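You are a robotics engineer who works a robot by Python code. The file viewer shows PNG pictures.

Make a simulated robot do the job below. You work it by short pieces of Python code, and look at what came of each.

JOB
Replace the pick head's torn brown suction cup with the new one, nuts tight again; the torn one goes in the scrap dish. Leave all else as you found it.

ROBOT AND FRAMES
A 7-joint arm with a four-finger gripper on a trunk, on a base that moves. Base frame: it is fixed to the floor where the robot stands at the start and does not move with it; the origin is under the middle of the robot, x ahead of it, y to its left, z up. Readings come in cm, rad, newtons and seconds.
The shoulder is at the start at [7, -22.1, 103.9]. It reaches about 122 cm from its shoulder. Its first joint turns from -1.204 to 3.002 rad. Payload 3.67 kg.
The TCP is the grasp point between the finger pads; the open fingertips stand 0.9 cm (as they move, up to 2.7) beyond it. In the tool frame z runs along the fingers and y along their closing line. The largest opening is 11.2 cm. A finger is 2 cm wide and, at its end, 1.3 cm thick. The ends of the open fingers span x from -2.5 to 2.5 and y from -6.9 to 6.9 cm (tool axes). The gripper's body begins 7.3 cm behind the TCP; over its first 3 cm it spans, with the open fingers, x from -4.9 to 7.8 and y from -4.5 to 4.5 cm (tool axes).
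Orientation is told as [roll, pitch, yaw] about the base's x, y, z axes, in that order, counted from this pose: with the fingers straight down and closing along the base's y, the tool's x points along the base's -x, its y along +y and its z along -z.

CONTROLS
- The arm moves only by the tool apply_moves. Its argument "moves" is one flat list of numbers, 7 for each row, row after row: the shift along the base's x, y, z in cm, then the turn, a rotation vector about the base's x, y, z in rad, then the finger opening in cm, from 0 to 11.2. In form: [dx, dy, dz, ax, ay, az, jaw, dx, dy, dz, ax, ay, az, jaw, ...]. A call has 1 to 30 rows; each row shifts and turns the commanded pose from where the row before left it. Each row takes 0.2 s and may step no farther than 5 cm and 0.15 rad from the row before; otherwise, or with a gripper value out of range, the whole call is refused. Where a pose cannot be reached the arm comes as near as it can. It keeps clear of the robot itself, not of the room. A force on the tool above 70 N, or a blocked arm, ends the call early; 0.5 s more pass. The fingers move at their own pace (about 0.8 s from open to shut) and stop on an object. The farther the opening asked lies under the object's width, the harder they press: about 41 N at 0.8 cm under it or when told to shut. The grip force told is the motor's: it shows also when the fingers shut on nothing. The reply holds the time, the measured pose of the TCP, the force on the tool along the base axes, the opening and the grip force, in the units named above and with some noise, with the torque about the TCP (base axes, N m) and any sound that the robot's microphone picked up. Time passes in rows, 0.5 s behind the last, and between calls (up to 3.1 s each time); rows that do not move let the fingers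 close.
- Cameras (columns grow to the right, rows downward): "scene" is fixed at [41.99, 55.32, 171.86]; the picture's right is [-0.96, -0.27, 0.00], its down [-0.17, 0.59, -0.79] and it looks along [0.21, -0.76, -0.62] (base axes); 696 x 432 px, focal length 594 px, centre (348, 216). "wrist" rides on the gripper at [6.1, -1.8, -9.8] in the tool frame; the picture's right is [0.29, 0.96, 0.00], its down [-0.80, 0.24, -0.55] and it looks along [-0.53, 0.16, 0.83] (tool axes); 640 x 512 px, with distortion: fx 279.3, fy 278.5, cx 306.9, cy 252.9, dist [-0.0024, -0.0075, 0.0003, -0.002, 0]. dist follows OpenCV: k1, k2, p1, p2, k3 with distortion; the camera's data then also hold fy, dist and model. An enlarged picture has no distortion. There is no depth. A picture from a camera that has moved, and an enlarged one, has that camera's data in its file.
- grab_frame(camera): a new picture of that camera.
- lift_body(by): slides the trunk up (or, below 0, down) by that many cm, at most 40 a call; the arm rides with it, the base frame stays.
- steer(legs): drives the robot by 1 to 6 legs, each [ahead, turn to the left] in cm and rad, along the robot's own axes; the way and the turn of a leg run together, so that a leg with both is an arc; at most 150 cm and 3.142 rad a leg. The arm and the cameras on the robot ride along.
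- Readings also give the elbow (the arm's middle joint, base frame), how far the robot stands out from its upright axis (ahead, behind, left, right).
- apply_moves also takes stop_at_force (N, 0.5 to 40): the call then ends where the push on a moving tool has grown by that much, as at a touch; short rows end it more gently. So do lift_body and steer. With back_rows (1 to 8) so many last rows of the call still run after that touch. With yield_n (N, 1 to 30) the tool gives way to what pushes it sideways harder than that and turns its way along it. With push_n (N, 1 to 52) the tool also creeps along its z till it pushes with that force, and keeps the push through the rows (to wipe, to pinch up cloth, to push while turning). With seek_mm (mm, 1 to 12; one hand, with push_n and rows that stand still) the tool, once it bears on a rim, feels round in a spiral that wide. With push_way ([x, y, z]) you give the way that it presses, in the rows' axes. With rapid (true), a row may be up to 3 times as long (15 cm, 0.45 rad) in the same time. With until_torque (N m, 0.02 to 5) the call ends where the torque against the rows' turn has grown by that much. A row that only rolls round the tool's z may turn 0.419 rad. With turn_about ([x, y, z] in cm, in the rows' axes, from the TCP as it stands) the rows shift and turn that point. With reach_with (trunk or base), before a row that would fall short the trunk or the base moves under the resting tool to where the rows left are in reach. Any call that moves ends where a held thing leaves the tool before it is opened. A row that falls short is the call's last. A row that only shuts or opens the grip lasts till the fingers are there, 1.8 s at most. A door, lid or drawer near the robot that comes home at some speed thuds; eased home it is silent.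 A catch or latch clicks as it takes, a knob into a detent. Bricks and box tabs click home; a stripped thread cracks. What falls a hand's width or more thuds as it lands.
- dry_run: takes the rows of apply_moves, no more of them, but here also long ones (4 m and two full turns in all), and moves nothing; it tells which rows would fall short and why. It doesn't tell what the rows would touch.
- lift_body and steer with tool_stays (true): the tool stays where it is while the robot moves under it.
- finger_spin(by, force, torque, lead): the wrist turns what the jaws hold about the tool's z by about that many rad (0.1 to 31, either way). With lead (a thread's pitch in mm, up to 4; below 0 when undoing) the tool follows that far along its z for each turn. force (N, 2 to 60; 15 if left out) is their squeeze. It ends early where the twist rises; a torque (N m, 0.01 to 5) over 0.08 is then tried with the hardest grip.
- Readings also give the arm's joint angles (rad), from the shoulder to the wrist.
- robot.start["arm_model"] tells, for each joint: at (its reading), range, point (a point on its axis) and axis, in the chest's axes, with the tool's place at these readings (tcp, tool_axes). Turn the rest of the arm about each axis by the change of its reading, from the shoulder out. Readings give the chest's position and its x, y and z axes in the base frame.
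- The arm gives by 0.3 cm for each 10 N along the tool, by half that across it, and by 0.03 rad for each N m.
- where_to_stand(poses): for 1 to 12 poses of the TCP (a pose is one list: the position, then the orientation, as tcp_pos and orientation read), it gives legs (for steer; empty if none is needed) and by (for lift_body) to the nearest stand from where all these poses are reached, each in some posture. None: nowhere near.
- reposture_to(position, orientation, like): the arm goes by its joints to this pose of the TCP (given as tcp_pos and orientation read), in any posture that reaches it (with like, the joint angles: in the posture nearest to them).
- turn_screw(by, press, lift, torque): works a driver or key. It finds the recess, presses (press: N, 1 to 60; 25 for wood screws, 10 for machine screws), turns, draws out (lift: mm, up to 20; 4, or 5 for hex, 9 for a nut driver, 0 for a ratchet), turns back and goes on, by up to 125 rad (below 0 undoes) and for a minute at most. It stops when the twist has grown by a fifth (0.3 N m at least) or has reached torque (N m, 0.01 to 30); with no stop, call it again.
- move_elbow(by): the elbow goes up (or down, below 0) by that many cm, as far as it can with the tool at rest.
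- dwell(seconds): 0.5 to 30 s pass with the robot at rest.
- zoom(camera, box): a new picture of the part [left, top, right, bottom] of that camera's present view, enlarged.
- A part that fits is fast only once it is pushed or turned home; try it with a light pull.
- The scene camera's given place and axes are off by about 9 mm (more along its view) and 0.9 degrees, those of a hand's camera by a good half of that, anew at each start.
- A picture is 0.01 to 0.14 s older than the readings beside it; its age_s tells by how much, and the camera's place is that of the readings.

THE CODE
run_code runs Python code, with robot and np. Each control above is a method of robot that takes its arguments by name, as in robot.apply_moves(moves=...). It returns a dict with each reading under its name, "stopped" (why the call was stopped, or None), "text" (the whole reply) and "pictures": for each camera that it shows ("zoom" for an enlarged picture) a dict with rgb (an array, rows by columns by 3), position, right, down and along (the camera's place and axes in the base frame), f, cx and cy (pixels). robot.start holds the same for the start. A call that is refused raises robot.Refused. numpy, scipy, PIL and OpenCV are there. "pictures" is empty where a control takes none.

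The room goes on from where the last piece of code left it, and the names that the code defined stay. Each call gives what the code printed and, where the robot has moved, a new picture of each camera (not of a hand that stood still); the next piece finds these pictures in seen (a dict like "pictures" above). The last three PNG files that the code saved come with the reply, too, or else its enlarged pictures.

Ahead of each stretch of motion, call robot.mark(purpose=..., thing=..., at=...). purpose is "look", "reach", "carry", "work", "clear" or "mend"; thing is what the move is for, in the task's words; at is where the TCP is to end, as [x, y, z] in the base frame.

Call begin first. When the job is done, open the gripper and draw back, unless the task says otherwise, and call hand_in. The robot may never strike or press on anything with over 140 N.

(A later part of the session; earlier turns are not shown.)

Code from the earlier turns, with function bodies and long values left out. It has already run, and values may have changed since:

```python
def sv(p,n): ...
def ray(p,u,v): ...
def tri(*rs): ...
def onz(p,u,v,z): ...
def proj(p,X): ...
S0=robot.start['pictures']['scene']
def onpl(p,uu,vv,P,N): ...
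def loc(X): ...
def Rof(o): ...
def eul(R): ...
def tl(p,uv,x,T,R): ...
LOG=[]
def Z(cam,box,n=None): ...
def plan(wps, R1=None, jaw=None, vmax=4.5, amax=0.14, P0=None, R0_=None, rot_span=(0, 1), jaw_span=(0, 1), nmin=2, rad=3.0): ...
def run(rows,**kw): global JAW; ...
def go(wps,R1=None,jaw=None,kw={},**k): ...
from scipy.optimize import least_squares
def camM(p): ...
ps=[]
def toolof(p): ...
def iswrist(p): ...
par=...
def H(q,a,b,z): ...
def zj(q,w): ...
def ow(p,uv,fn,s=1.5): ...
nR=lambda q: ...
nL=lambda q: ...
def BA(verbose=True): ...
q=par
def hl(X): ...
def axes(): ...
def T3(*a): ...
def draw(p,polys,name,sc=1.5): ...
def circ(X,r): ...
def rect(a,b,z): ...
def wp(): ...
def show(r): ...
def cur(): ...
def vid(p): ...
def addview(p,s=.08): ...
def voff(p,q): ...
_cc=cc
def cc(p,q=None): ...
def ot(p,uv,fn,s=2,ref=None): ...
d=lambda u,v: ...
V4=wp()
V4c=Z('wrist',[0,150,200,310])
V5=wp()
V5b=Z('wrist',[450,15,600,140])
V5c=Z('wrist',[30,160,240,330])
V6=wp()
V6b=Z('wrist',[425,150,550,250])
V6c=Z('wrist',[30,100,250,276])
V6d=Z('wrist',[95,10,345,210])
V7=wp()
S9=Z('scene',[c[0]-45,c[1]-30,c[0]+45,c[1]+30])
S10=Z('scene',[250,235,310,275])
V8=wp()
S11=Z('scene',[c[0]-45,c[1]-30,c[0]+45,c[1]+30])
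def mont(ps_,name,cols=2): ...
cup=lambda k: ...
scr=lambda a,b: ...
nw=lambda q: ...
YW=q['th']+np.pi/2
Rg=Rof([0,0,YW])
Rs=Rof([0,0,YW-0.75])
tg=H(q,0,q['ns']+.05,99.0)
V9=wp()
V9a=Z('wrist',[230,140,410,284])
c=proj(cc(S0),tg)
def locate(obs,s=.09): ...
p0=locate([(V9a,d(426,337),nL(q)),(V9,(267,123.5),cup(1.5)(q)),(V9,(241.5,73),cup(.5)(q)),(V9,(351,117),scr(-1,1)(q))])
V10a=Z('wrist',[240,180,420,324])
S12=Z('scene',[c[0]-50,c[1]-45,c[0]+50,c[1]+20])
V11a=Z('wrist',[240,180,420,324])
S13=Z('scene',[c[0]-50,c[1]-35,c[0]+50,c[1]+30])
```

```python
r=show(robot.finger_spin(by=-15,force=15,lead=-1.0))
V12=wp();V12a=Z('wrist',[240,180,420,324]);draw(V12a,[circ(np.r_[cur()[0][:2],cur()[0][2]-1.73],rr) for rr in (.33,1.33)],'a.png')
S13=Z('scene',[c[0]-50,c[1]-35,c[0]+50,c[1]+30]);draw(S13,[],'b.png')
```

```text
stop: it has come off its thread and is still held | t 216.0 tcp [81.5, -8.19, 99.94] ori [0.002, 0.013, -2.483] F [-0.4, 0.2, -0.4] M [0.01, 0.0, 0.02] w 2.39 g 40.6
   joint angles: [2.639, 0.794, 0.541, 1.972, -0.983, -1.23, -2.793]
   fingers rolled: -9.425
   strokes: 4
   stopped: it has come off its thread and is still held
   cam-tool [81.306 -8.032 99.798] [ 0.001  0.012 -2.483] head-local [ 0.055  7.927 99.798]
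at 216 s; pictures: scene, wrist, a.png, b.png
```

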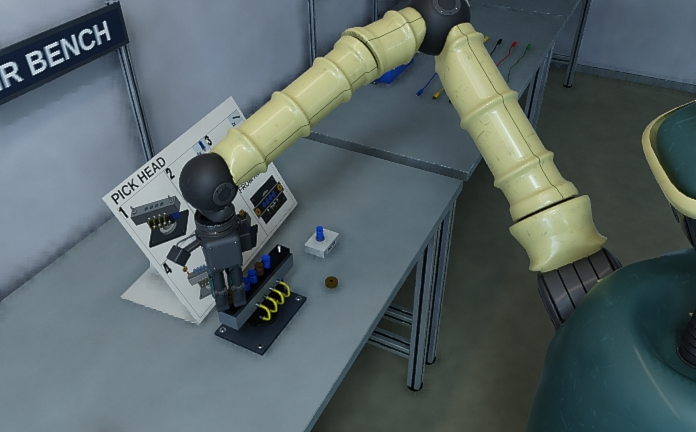

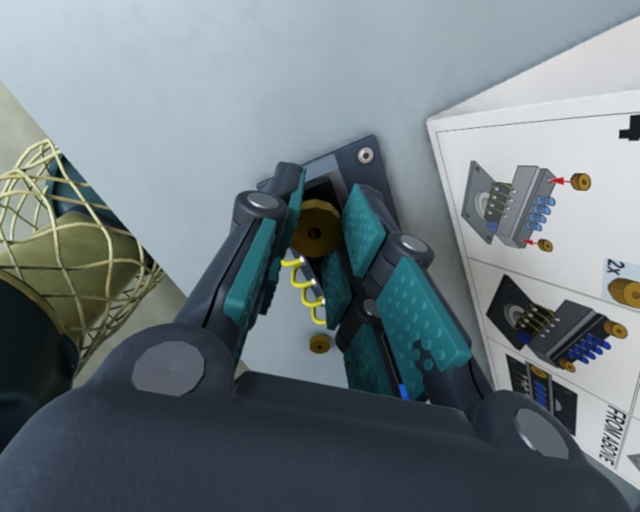

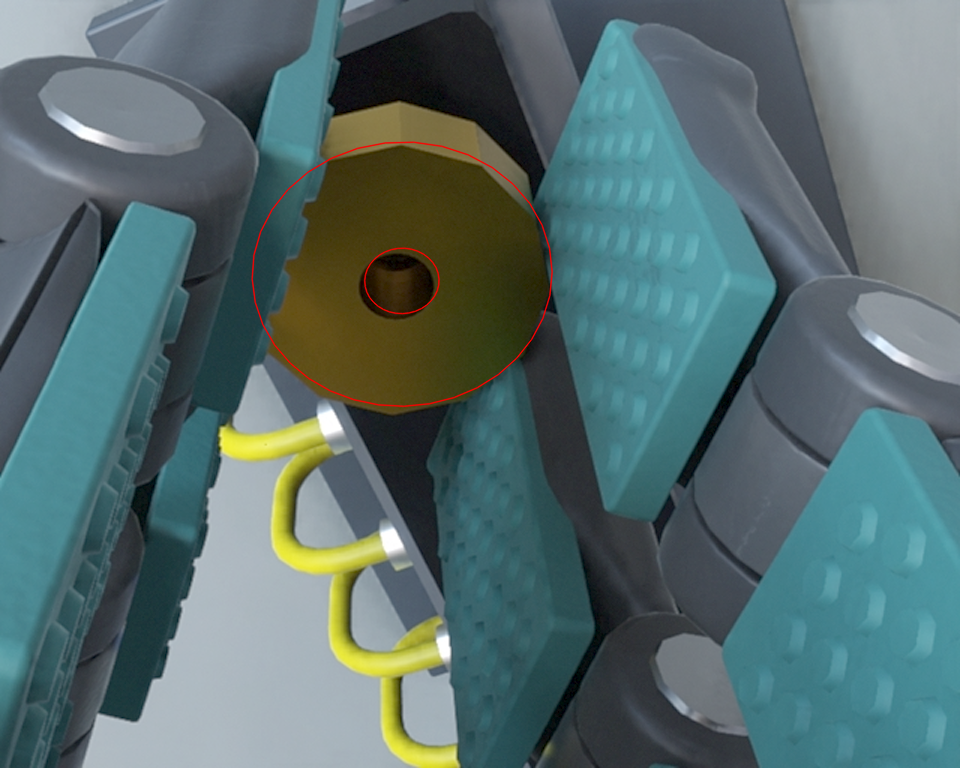

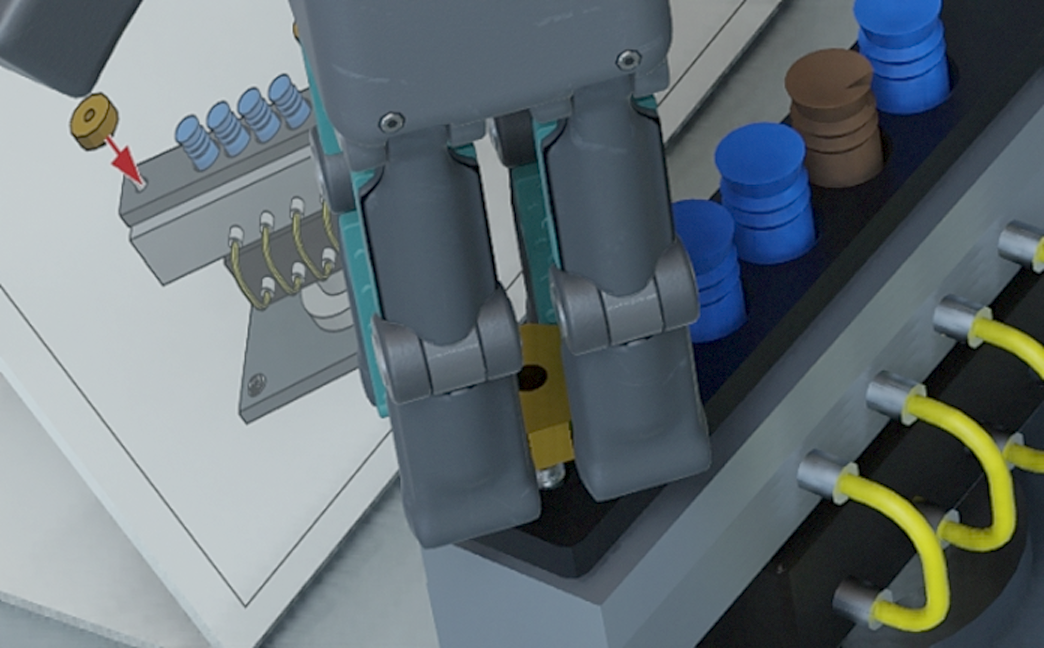

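```python
def dry(rows): 
    t=robot.dry_run(moves=[float(x) for x in np.array(rows)[:30].ravel()])['text'];print('dry:',len(rows),t);return t.startswith('every row')
JAW=1.6
p0=cur()[0];PL=H(q,-8,14,88.8)
RnL=Rof([0,0,YW+0.7])
rows=np.r_[[[0,0,.5,0,0,0,JAW],[0,0,1.0,0,0,0,JAW]],plan([p0+[0,0,3.5],H(q,-8,14,101),PL],RnL,P0=p0+[0,0,1.5],rot_span=(.03,.97),vmax=4,amax=.148)]
if dry(rows):
    robot.mark(purpose='carry',thing='left nut: set it on the bench',at=list(PL-[0,0,.8]))
    r=run(rows)
    r=run([[0,0,-.15,0,0,0,JAW]]*10,stop_at_force=3)
    NL_pose=cur();V13=wp();V13a=Z('wrist',[240,180,420,324]);draw(V13a,[],'a.png')
    SHp=Z('scene',[210,240,310,320]);draw(SHp,[rect(1.5,9.3,95.8),rect(2,9.5,94.7)],'b.png')
    S14=Z('scene',[205,283,265,330]);draw(S14,[],'c.png')
```

```text
dry: 18 every row is in reach
stop: None | t 220.2 tcp [74.86, -0.56, 88.92] ori [0.003, 0.001, 2.061] F [0.0, -0.4, -1.2] M [-0.01, 0.02, 0.0] w 2.39 g 40.9
   joint angles: [2.634, 0.407, 0.3, 2.135, -0.773, -0.749, -1.052]
   joints allow a turn about the tool's z of: [3.142, -2.269]
   cam-tool [74.763 -0.433 88.996] [0.002 0.003 2.063] head-local [-7.934 13.988 88.996]
stop: stopped in row 9: the force on the tool changed by as much as was asked; the commanded pose now lies on the row's line, as far along as the tool got | t 222.6 tcp [74.87, -0.46, 87.82] ori [0.004, 0.003, 2.063] F [-0.5, -0.7, 1.5] M [0.03, -0.01, 0.0] w 2.39 g 40.9
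   joint angles: [2.618, 0.398, 0.295, 2.136, -0.782, -0.728, -1.045]
   joints allow a turn about the tool's z of: [3.142, -2.269]
   stopped in row 9: the force on the tool changed by as much as was asked; the commanded pose now lies on the row's line, as far along as the tool got
   cam-tool [74.595 -0.513 87.76 ] [0.004 0.003 2.064] head-local [-8.081 13.874 87.76 ]
at 223 s; pictures: scene, wrist, a.png, b.png, c.png
```

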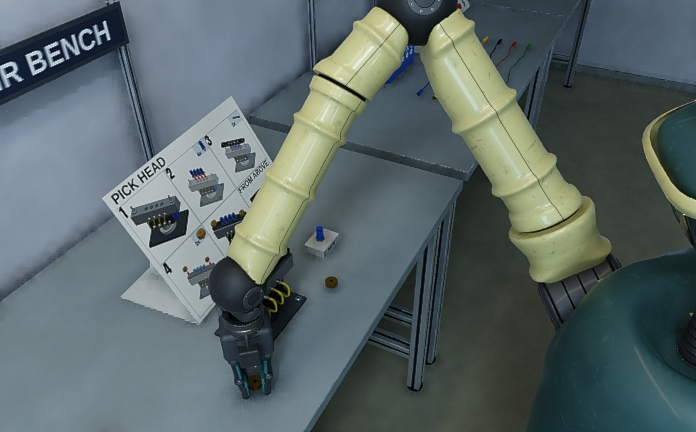

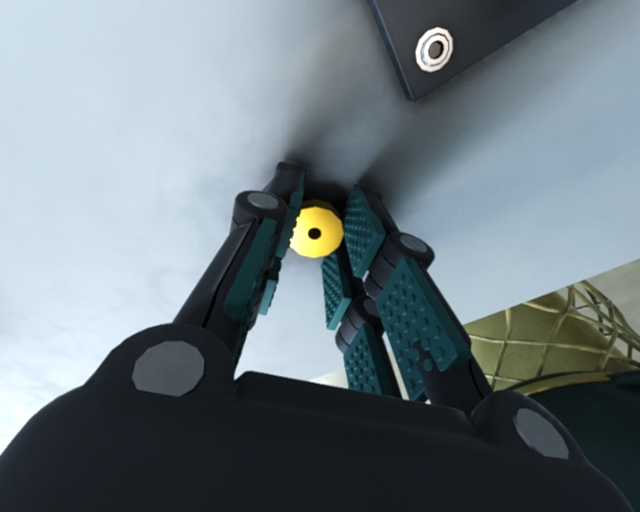

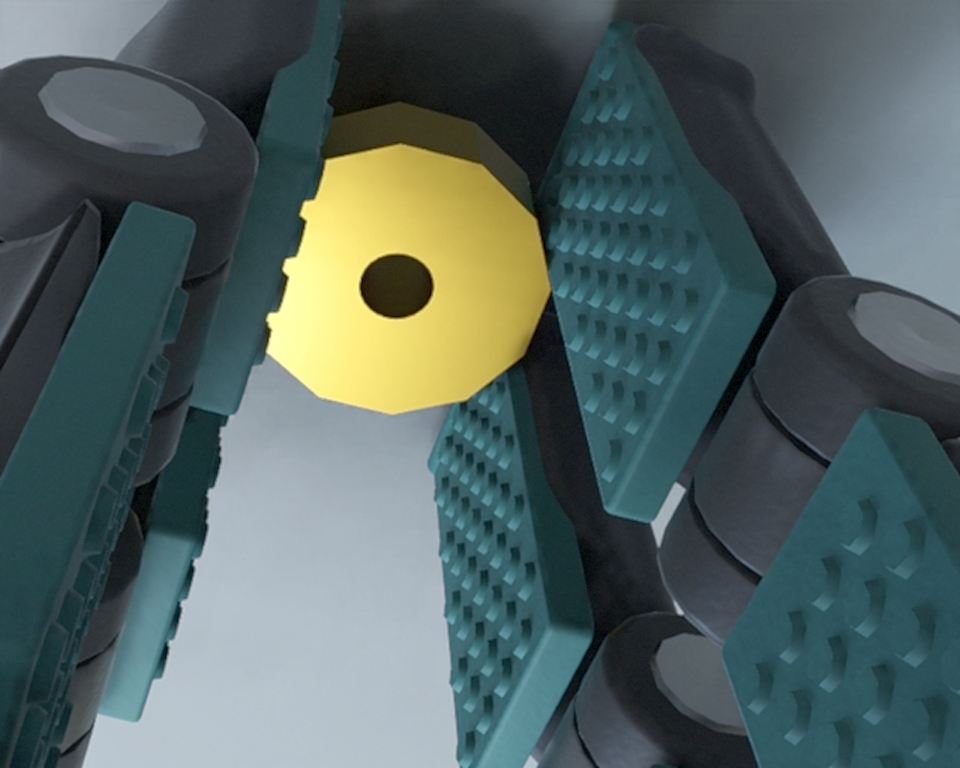

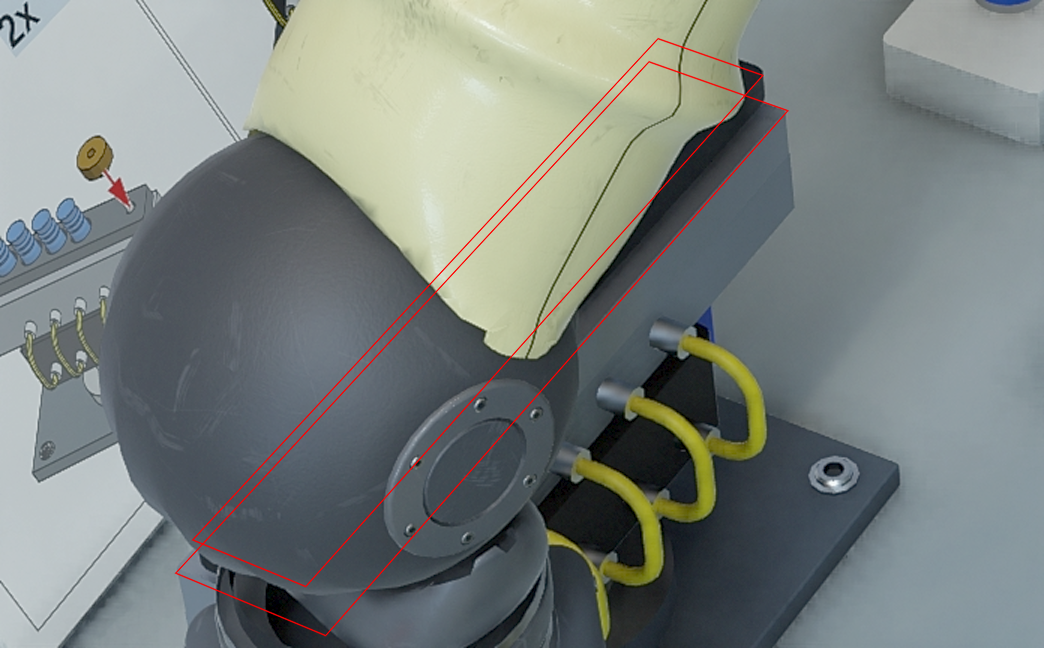

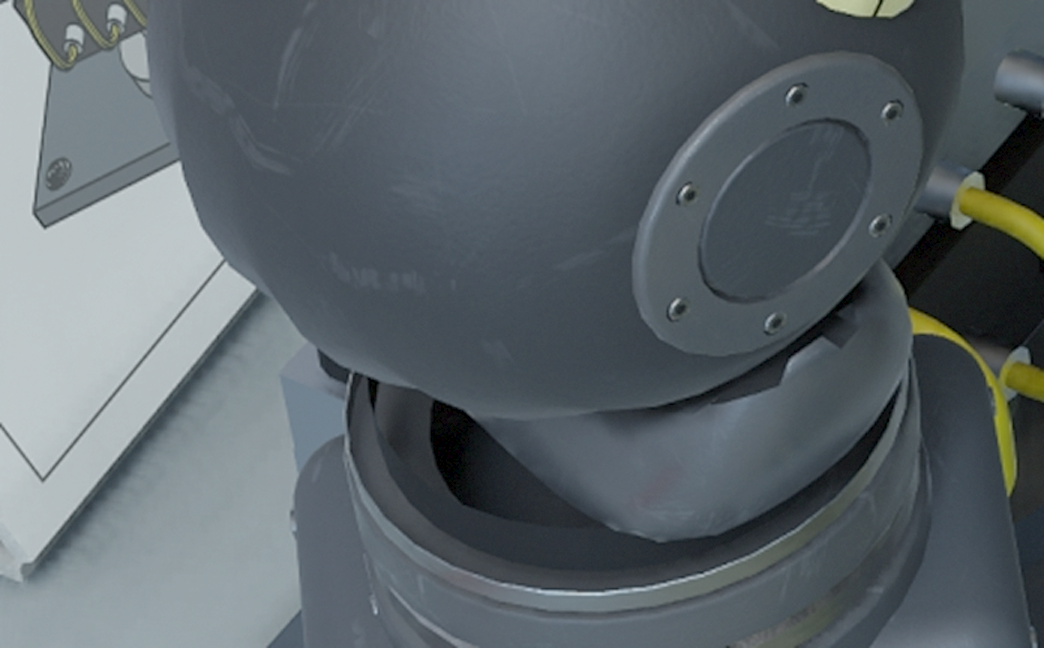

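```python
p0=cur()[0]
robot.mark(purpose='clear',thing='left nut, on the bench',at=list(p0+[0,0,2]))
run([[0,0,0,0,0,0,4.2],[0,0,.5,0,0,0,4.2],[0,0,1.5,0,0,0,4.2]])
tg=H(q,0,0,97.8)
robot.mark(purpose='reach',thing='keeper plate over the cups',at=list(tg))
r=go([H(q,-8,13,101),H(q,-2,3,105),tg+[0,0,3.7]],Rg,4.2,rad=4,rot_span=(.15,.9))
V14=wp();V14a=Z('wrist',[200,120,440,312]);draw(V14a,[circ(cup(k)(q),.8) for k in (-1.5,-.5,.5,1.5)]+[rect(1.5,9.3,95.8)],'a.png')
V14b=Z('wrist',[260,0,440,144]);draw(V14b,[rect(1.5,9.3,95.8),rect(2,9.5,94.7)],'b.png')
SHp=Z('scene',[205,235,315,325]);draw(SHp,[rect(1.5,9.3,95.8),rect(2,9.5,94.7)],'c.png')
```

```text
stop: None | t 223.9 tcp [74.91, -0.41, 89.85] ori [0.004, 0.003, 2.063] F [0.0, 0.3, -0.5] M [0.0, -0.03, -0.02] w 4.17 g 0.1
   joint angles: [2.649, 0.408, 0.307, 2.131, -0.761, -0.766, -1.059]
   joints allow a turn about the tool's z of: [3.142, -2.269]
   cam-tool [74.678 -0.338 89.831] [0.001 0.002 2.064] head-local [-8.037 14.063 89.831]
stop: None | t 226.1 tcp [79.7, -15.96, 101.48] ori [0.0, -0.007, 1.356] F [0.3, -0.7, 0.2] M [0.03, -0.02, -0.02] w 4.17 g 0.1
   joint angles: [2.915, 0.485, 0.019, 2.011, -0.581, -0.969, -0.796]
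   joints allow a turn about the tool's z of: [3.142, -2.618]
   cam-tool [ 79.655 -15.784 101.557] [-0.    -0.006  1.358] head-local [  0.064   0.001 101.557]
at 226 s; pictures: scene, wrist, a.png, b.png, c.png
```

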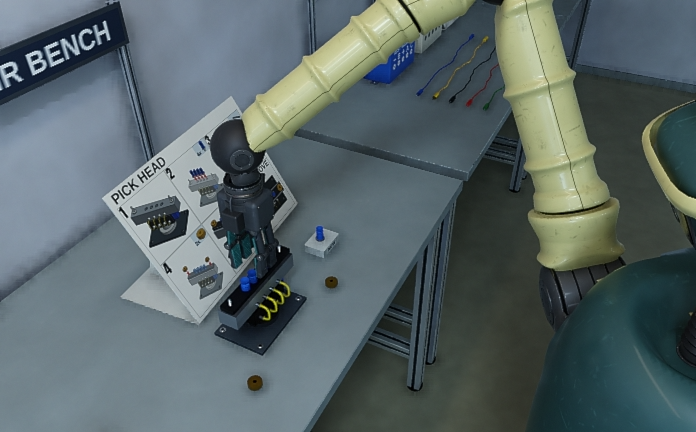

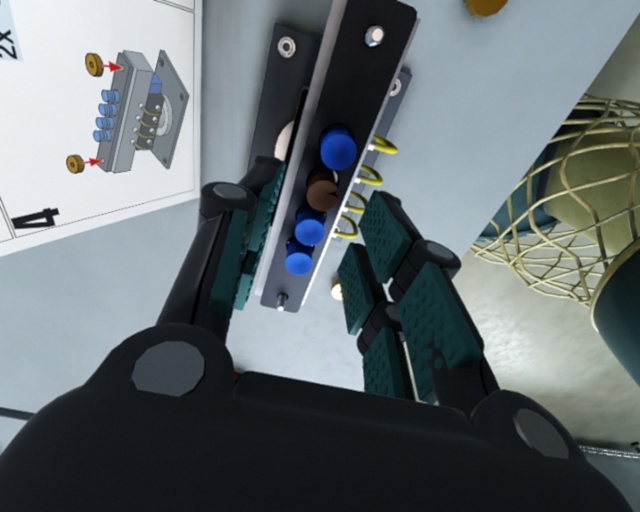

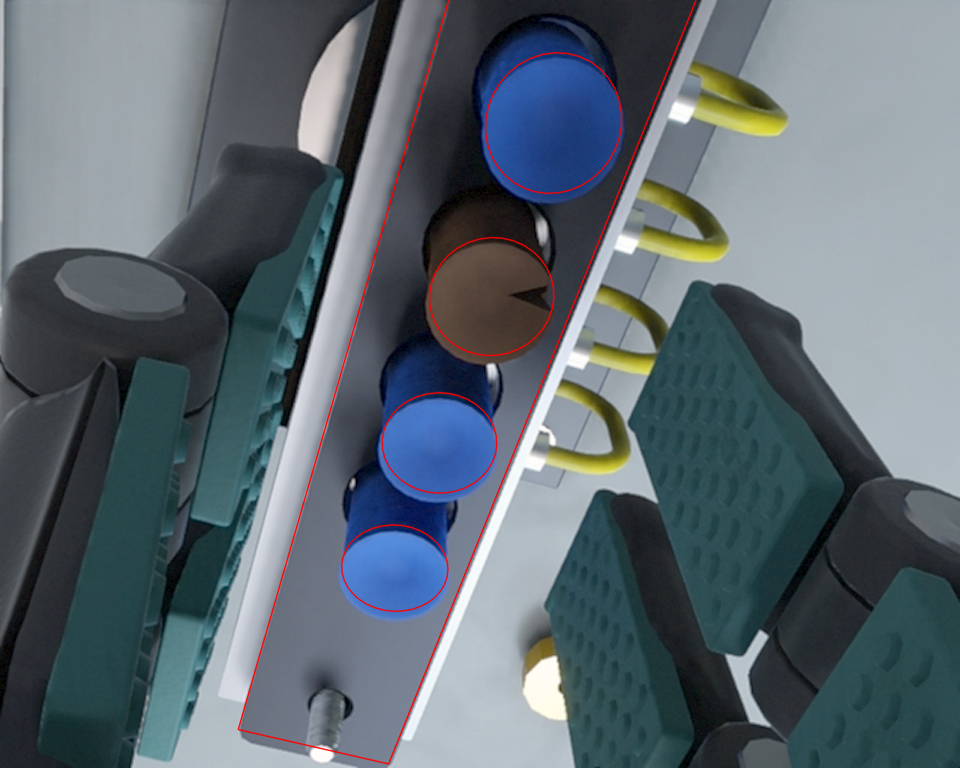

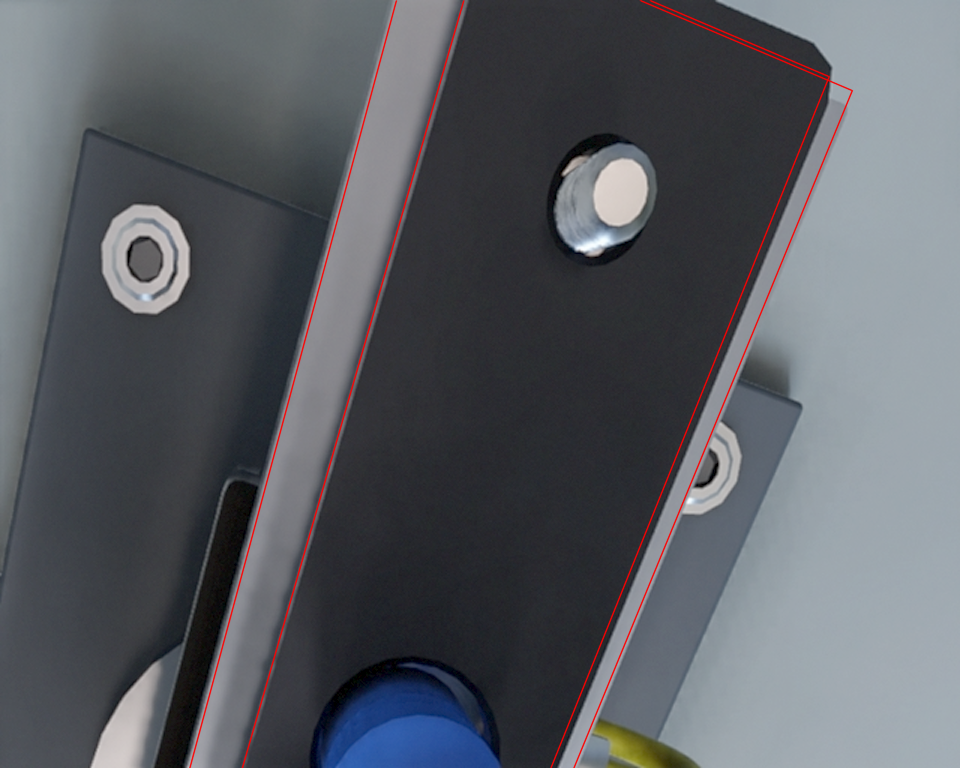

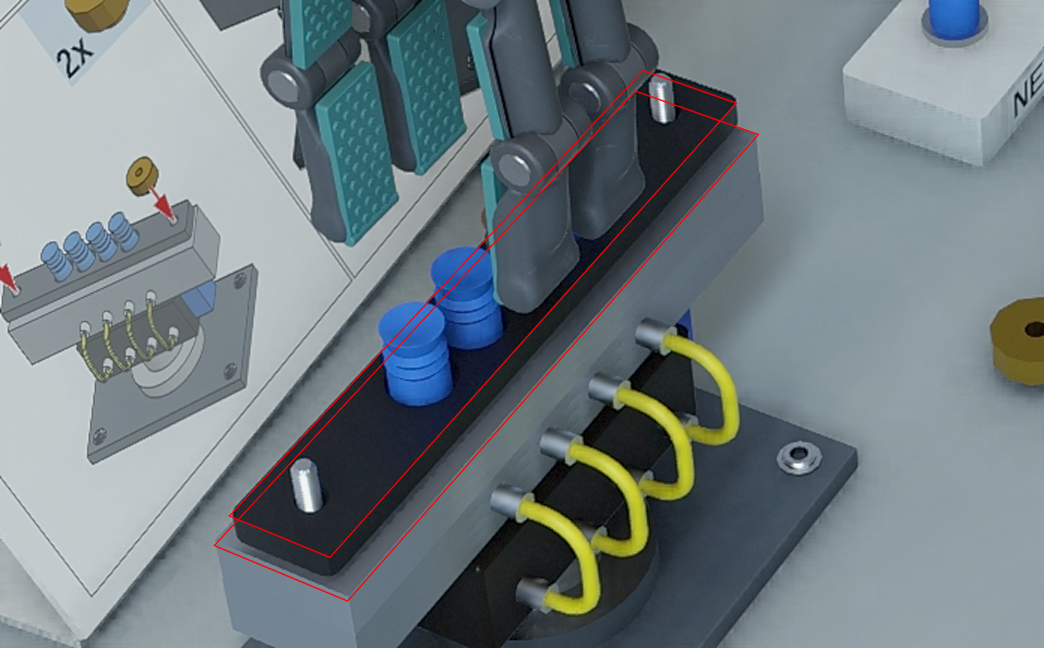

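```python
addview(V14,.1)
par['zt']=97.05
stud=lambda s:(lambda q:H(q,0,s*q['ns'],q['zt']))
ow(V14b,d(621,191),stud(-1));ow(V14a,d(322,754),stud(1));ow(SHp,d(304,465),stud(1));ow(S10,d(509,176),stud(-1))
ow(V14b,d(144,257),scr(1,-1),2);ow(V14a,d(489,303),cup(-.5));ow(V14a,d(438,450),cup(.5))
for uv,s in [(d(285,86),-1),(d(513,170),1)]: ot(SHp,uv,lambda q,s=s:(-q['xj'],s*(2.085+q['dj']),zj(q,4.17)),2,V14)
addview(V9,.12);ow(V9a,d(426,337),nL);ow(V9,(241.5,73),cup(.5),.7);ow(V9,(351,117),scr(-1,1),.7)
BA()
YW=q['th']+np.pi/2;Rg=Rof([0,0,YW])
p0=cur()[0]+voff(V14,q);print(hl(p0))
tg=H(q,0,0,97.85)
r=go([tg+[0,0,1.5],tg],Rg,3.9,P0=p0,vmax=1.2,rad=1)
V15=wp();V15a=Z('wrist',[200,120,440,312]);draw(V15a,[circ(cup(k)(q),.8) for k in (-1.5,-.5,.5,1.5)]+[rect(1.5,9.6,95.85)],'a.png')
V15b=Z('wrist',[260,0,440,144])
SHp=Z('scene',[215,245,305,315]);draw(SHp,[],'c.png')
```

```text
w0=-0.347±0.017 w1=-0.073±0.032 w2=-0.007±0.032 w3=0.004±0.001 w4=-0.008±0.001 w5=-0.013±0.001 s0=0.054±0.268 s1=0.329±0.282 s2=-1.394±0.313 s3=-0.002±0.002 s4=0.003±0.002 s5=0.012±0.002 cx=79.588±0.040 cy=-15.785±0.051 th=-0.211±0.002 ns=8.006±0.025 zn=97.287±0.061 cp=2.250±0.012 zc=97.778±0.061 sa=4.307±0.020 sb=6.815±0.026 zs=85.840±0.085 nx=74.899±0.045 ny=-39.385±0.048 nz=89.660±0.079 xp=2.629±0.033 yp=2.806±0.015 zp=-7.740±0.030 xj=2.639±0.028 dj=1.285±0.021 L=5.566±0.031 xo=2.474±0.024 xi=0.499±0.026 dt=4.841±0.054 dp=0.019±0.022 bx=1.899±0.040 by=4.250±0.584 bz=-8.736±0.328 bz2=-13.000±1.000 v0_0=0.069±0.087 v0_1=0.002±0.067 v0_2=0.027±0.061 v1_0=-0.009±0.048 v1_1=0.013±0.048 v1_2=0.019±0.057 v2_0=-0.082±0.037 v2_1=-0.163±0.047 v2_2=-0.068±0.051 v3_0=0.024±0.038 v3_1=-0.030±0.046 v3_2=0.093±0.052 v4_0=0.065±0.047 v4_1=-0.037±0.074 v4_2=0.031±0.068 v5_0=0.033±0.042 v5_1=0.086±0.052 v5_2=-0.014±0.048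 v6_0=-0.057±0.045 v6_1=0.001±0.047 v6_2=0.103±0.051 v7_0=0.027±0.046 v7_1=-0.015±0.055 v7_2=-0.047±0.062 v8_0=-0.081±0.048 v8_1=0.104±0.060 v8_2=-0.076±0.066 v9_0=-0.017±0.042 v9_1=-0.050±0.051 v9_2=-0.073±0.053 zt=97.105±0.068 v10_0=0.013±0.054 v10_1=0.260±0.069 v10_2=-0.015±0.080
[0.9 0.6 0.3 0.2 0.  0.1 0.4 0.6 0.  0.4 0.4 0.3 0.8 0.1 0.1 0.2 0.5 0.5
 0.3 0.4 0.2 0.5 1.9 0.3 0.1 0.2 0.5 0.3 0.6 0.3 0.4 2.1 1.  1.1 0.5 0.3
 0.2 0.5 0.3 0.2 0.8 0.4 0.4 1.  0.5 0.7 0.7 3.9 0.8 0.4 0.3 0.5 0.6 0.3
 0.6 1.2 1.3 0.5 0.8 0.5 0.2 1.1 1.1 0.1 0.5 0.5 0.4 0.3 0.3 0.5 0.7 0.5
 1.1 0.5 0.1 0.6 0.5 0.3 0.4 0.3 0.7 0.1 0.2 0.6 0.8 0.3 0.2 0.4 0.3 0.6
 1.4 0.3 0.4 0.5 0.8 0.5 1.1 0.5]
[  0.058  -0.038 101.484]
stop: None | t 227.3 tcp [79.53, -15.82, 97.94] ori [0.001, -0.002, 1.355] F [-0.3, -0.2, 0.5] M [0.01, -0.02, 0.01] w 3.86 g 0.0
   joint angles: [2.871, 0.485, 0.01, 2.04, -0.614, -0.899, -0.77]
   joints allow a turn about the tool's z of: [3.142, -2.618]
   cam-tool [ 79.575 -15.766  97.866] [-0.002  0.     1.355] head-local [-0.017  0.016 97.866]
at 227 s; pictures: scene, wrist, a.png, c.png
```

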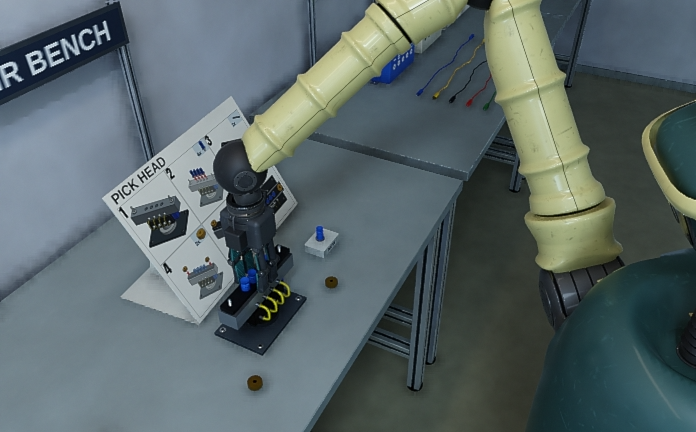

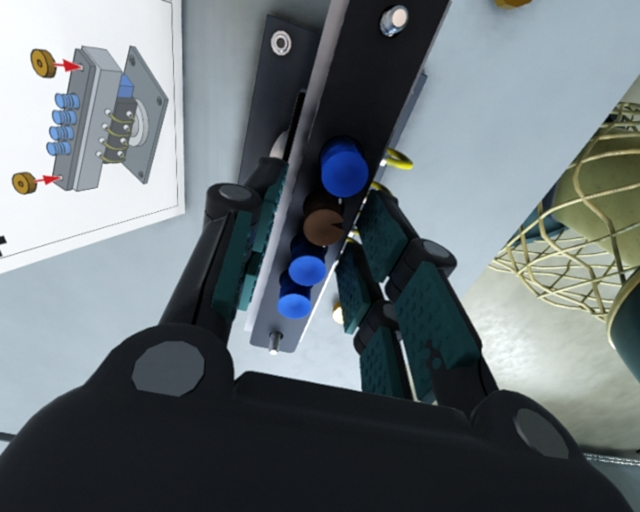

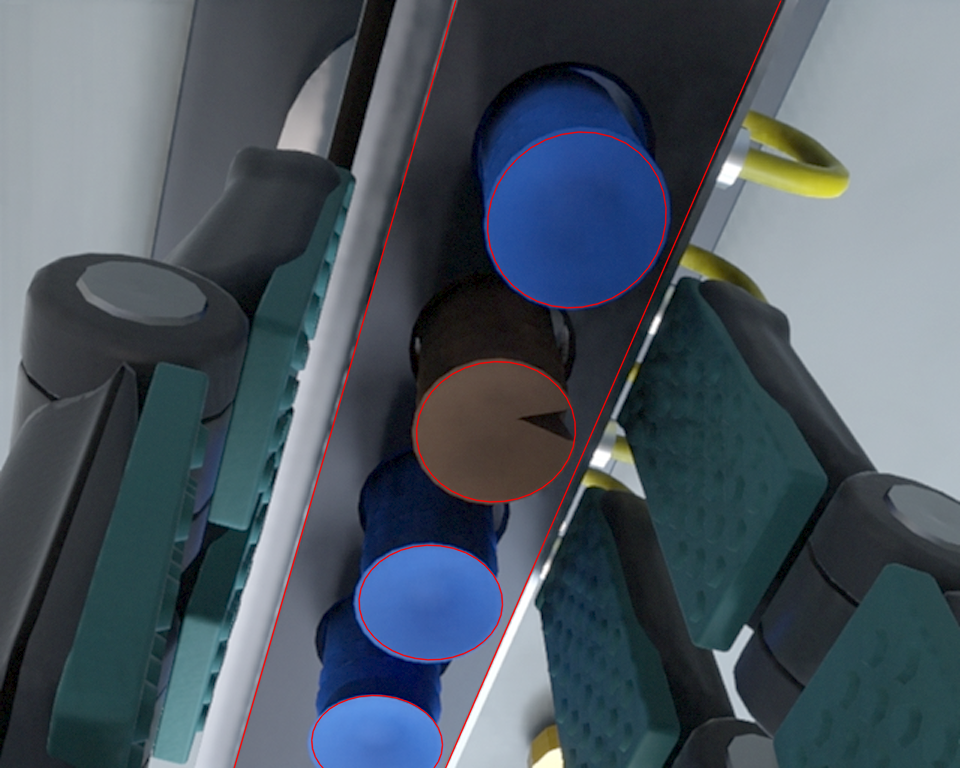

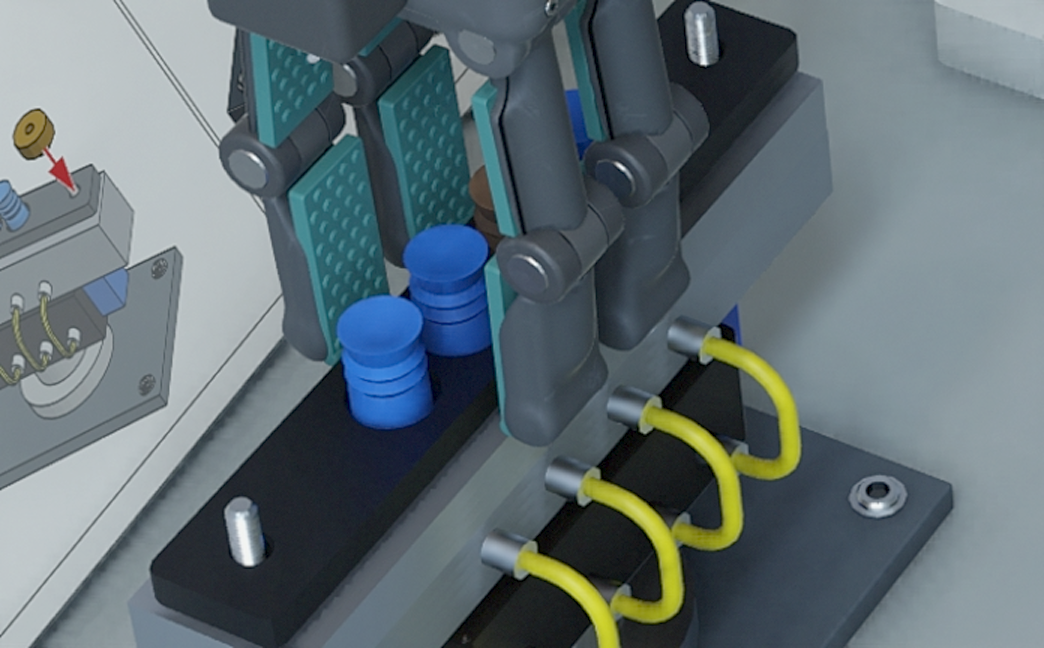

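```python
r=run([[0,0,0,0,0,0,2.3]])
V16=wp();V16a=Z('wrist',[200,120,440,312]);V16b=Z('wrist',[260,0,440,144]);V16c=Z('wrist',[225,270,345,366]);S16=Z('scene',[215,245,305,315]);PL_grip=cur()
robot.mark(purpose='carry',thing='keeper plate: lift it off and lay it on the bench',at=list(H(q,-11,0,87.8)))
r=run([[0,0,.3,0,0,0,JAW]]*2+[[0,0,.45,0,0,0,JAW]]*7,stop_at_force=10)
V17=wp();V17a=Z('wrist',[200,120,440,312]);V17b=Z('wrist',[260,0,440,144]);V17c=Z('wrist',[225,270,345,366]);S17=Z('scene',[210,235,310,315])
mont([V16a,V17a,V16b,V17b],'a.png');draw(S17,[],'b.png')
```

```text
stop: None | t 228.1 tcp [79.69, -15.9, 97.85] ori [0.0, 0.007, 1.356] F [-0.5, 0.0, 0.4] M [-0.05, 0.01, 0.0] w 3.01 g 32.5
   mean force: [0.24, -0.12, 0.57]
   joint angles: [2.869, 0.48, 0.01, 2.042, -0.616, -0.901, -0.766]
   joints allow a turn about the tool's z of: [3.142, -2.618]
   cam-tool [ 79.549 -15.758  97.99 ] [-0.005  0.007  1.357] head-local [-0.044  0.019 97.99 ]
stop: None | t 230.4 tcp [79.61, -15.92, 101.79] ori [0.0, 0.005, 1.356] F [0.2, -0.1, -1.3] M [0.02, -0.01, 0.02] w 3.01 g 33.4
   joint angles: [2.916, 0.476, 0.021, 2.014, -0.586, -0.97, -0.787]
   joints allow a turn about the tool's z of: [3.142, -2.618]
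   cam-tool [ 79.543 -15.81  101.442] [-0.005  0.005  1.358] head-local [ -0.039  -0.034 101.442]
at 230 s; pictures: scene, wrist, a.png, b.png
```

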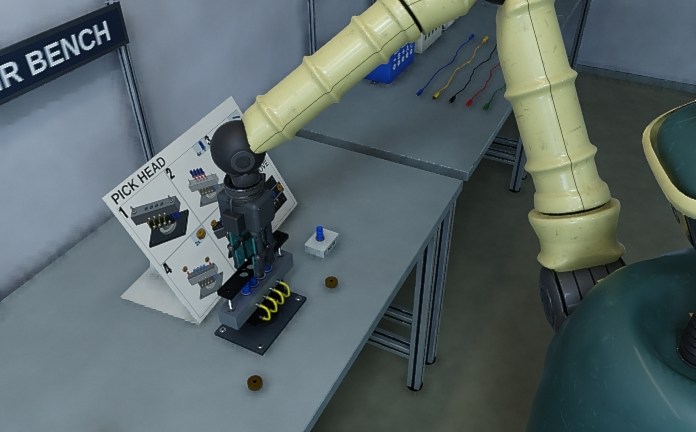

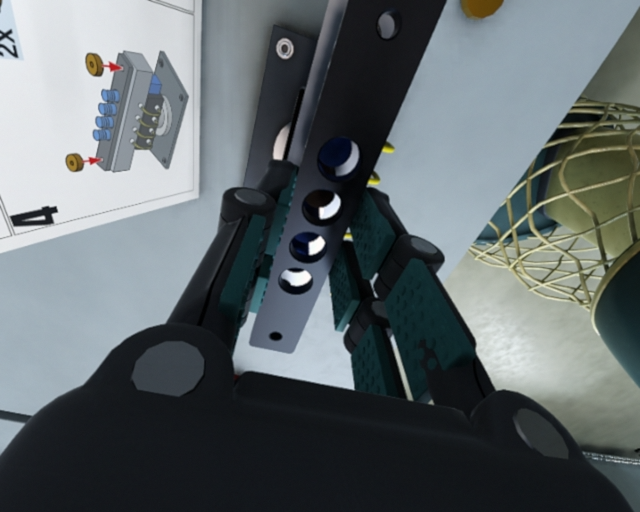

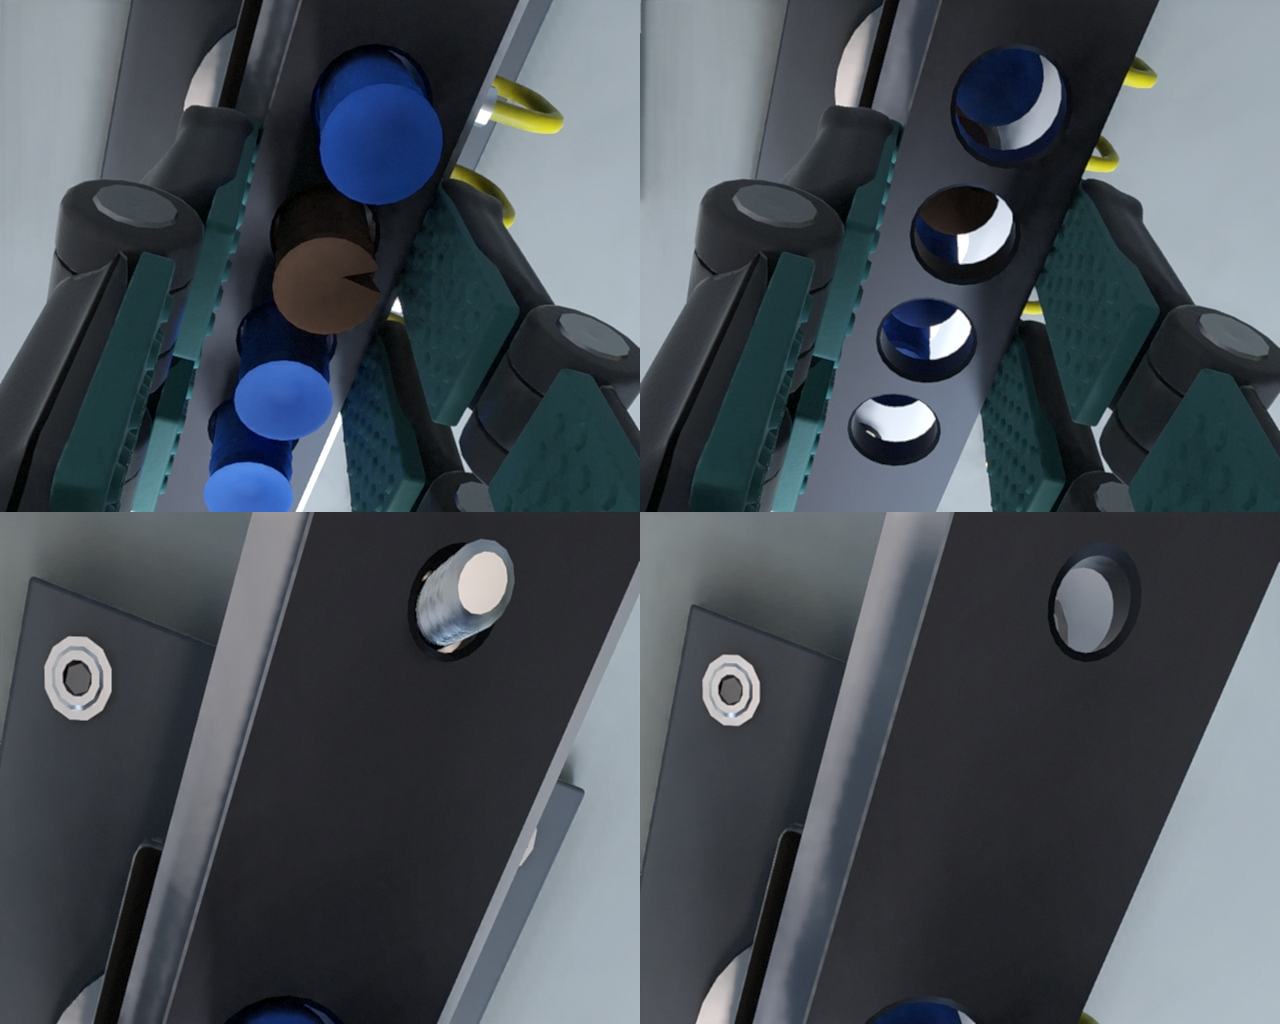

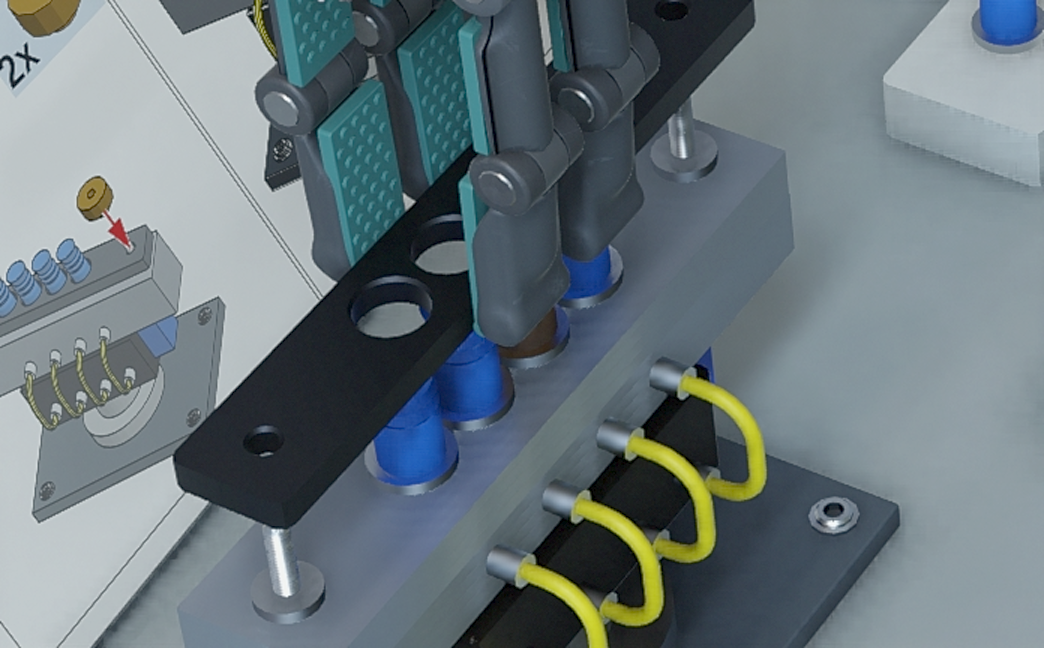

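```python
p0=cur()[0]
rows=plan([p0+[0,0,1.5],H(q,-12,0,102.5),H(q,-12,0,88.6)],Rg,vmax=3.5,rad=3.5)
if dry(rows):
    r=run(rows)
    r=run([[0,0,-.15,0,0,0,JAW]]*12,stop_at_force=3)
    PL_pose=cur();V18=wp();V18a=Z('wrist',[200,120,440,312]);V18b=Z('wrist',[260,0,440,144])
    mont([V18a,V18b],'a.png')
    S18=Z('scene',[228,248,290,296]);draw(S18,[circ(cup(k)(q),.8) for k in (-1.5,-.5,.5,1.5)],'b.png')
    c=proj(cc(S0),H(q,-12,0,86));S18b=Z('scene',[c[0]-55,c[1]-42,c[0]+55,c[1]+42]);draw(S18b,[],'c.png')
```

```text
dry: 10 every row is in reach
stop: None | t 233.1 tcp [67.88, -13.35, 88.74] ori [0.01, 0.003, 1.356] F [-0.2, -0.1, -1.2] M [0.03, 0.0, -0.01] w 3.01 g 32.3
   joint angles: [2.651, 1.072, 0.49, 2.347, -1.276, -1.236, -0.091]
   joints allow a turn about the tool's z of: [4.887, -2.967]
   cam-tool [ 67.893 -13.348  88.61 ] [0.008 0.002 1.357] head-local [-11.946  -0.071  88.61 ]
stop: stopped in row 9: the force on the tool changed by as much as was asked; the commanded pose now lies on the row's line, as far along as the tool got | t 235.3 tcp [67.98, -13.37, 87.78] ori [0.009, 0.003, 1.356] F [0.8, 0.1, -0.7] M [0.0, -0.01, -0.02] w 3.01 g 32.9
   joint angles: [2.637, 1.07, 0.48, 2.347, -1.293, -1.218, -0.087]
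   joints allow a turn about the tool's z of: [4.887, -2.967]
   stopped in row 9: the force on the tool changed by as much as was asked; the commanded pose now lies on the row's line, as far along as the tool got
   cam-tool [ 67.906 -13.41   87.736] [0.007 0.001 1.357] head-local [-11.92   -0.129  87.736]
at 235 s; pictures: scene, wrist, a.png, b.png, c.png
```

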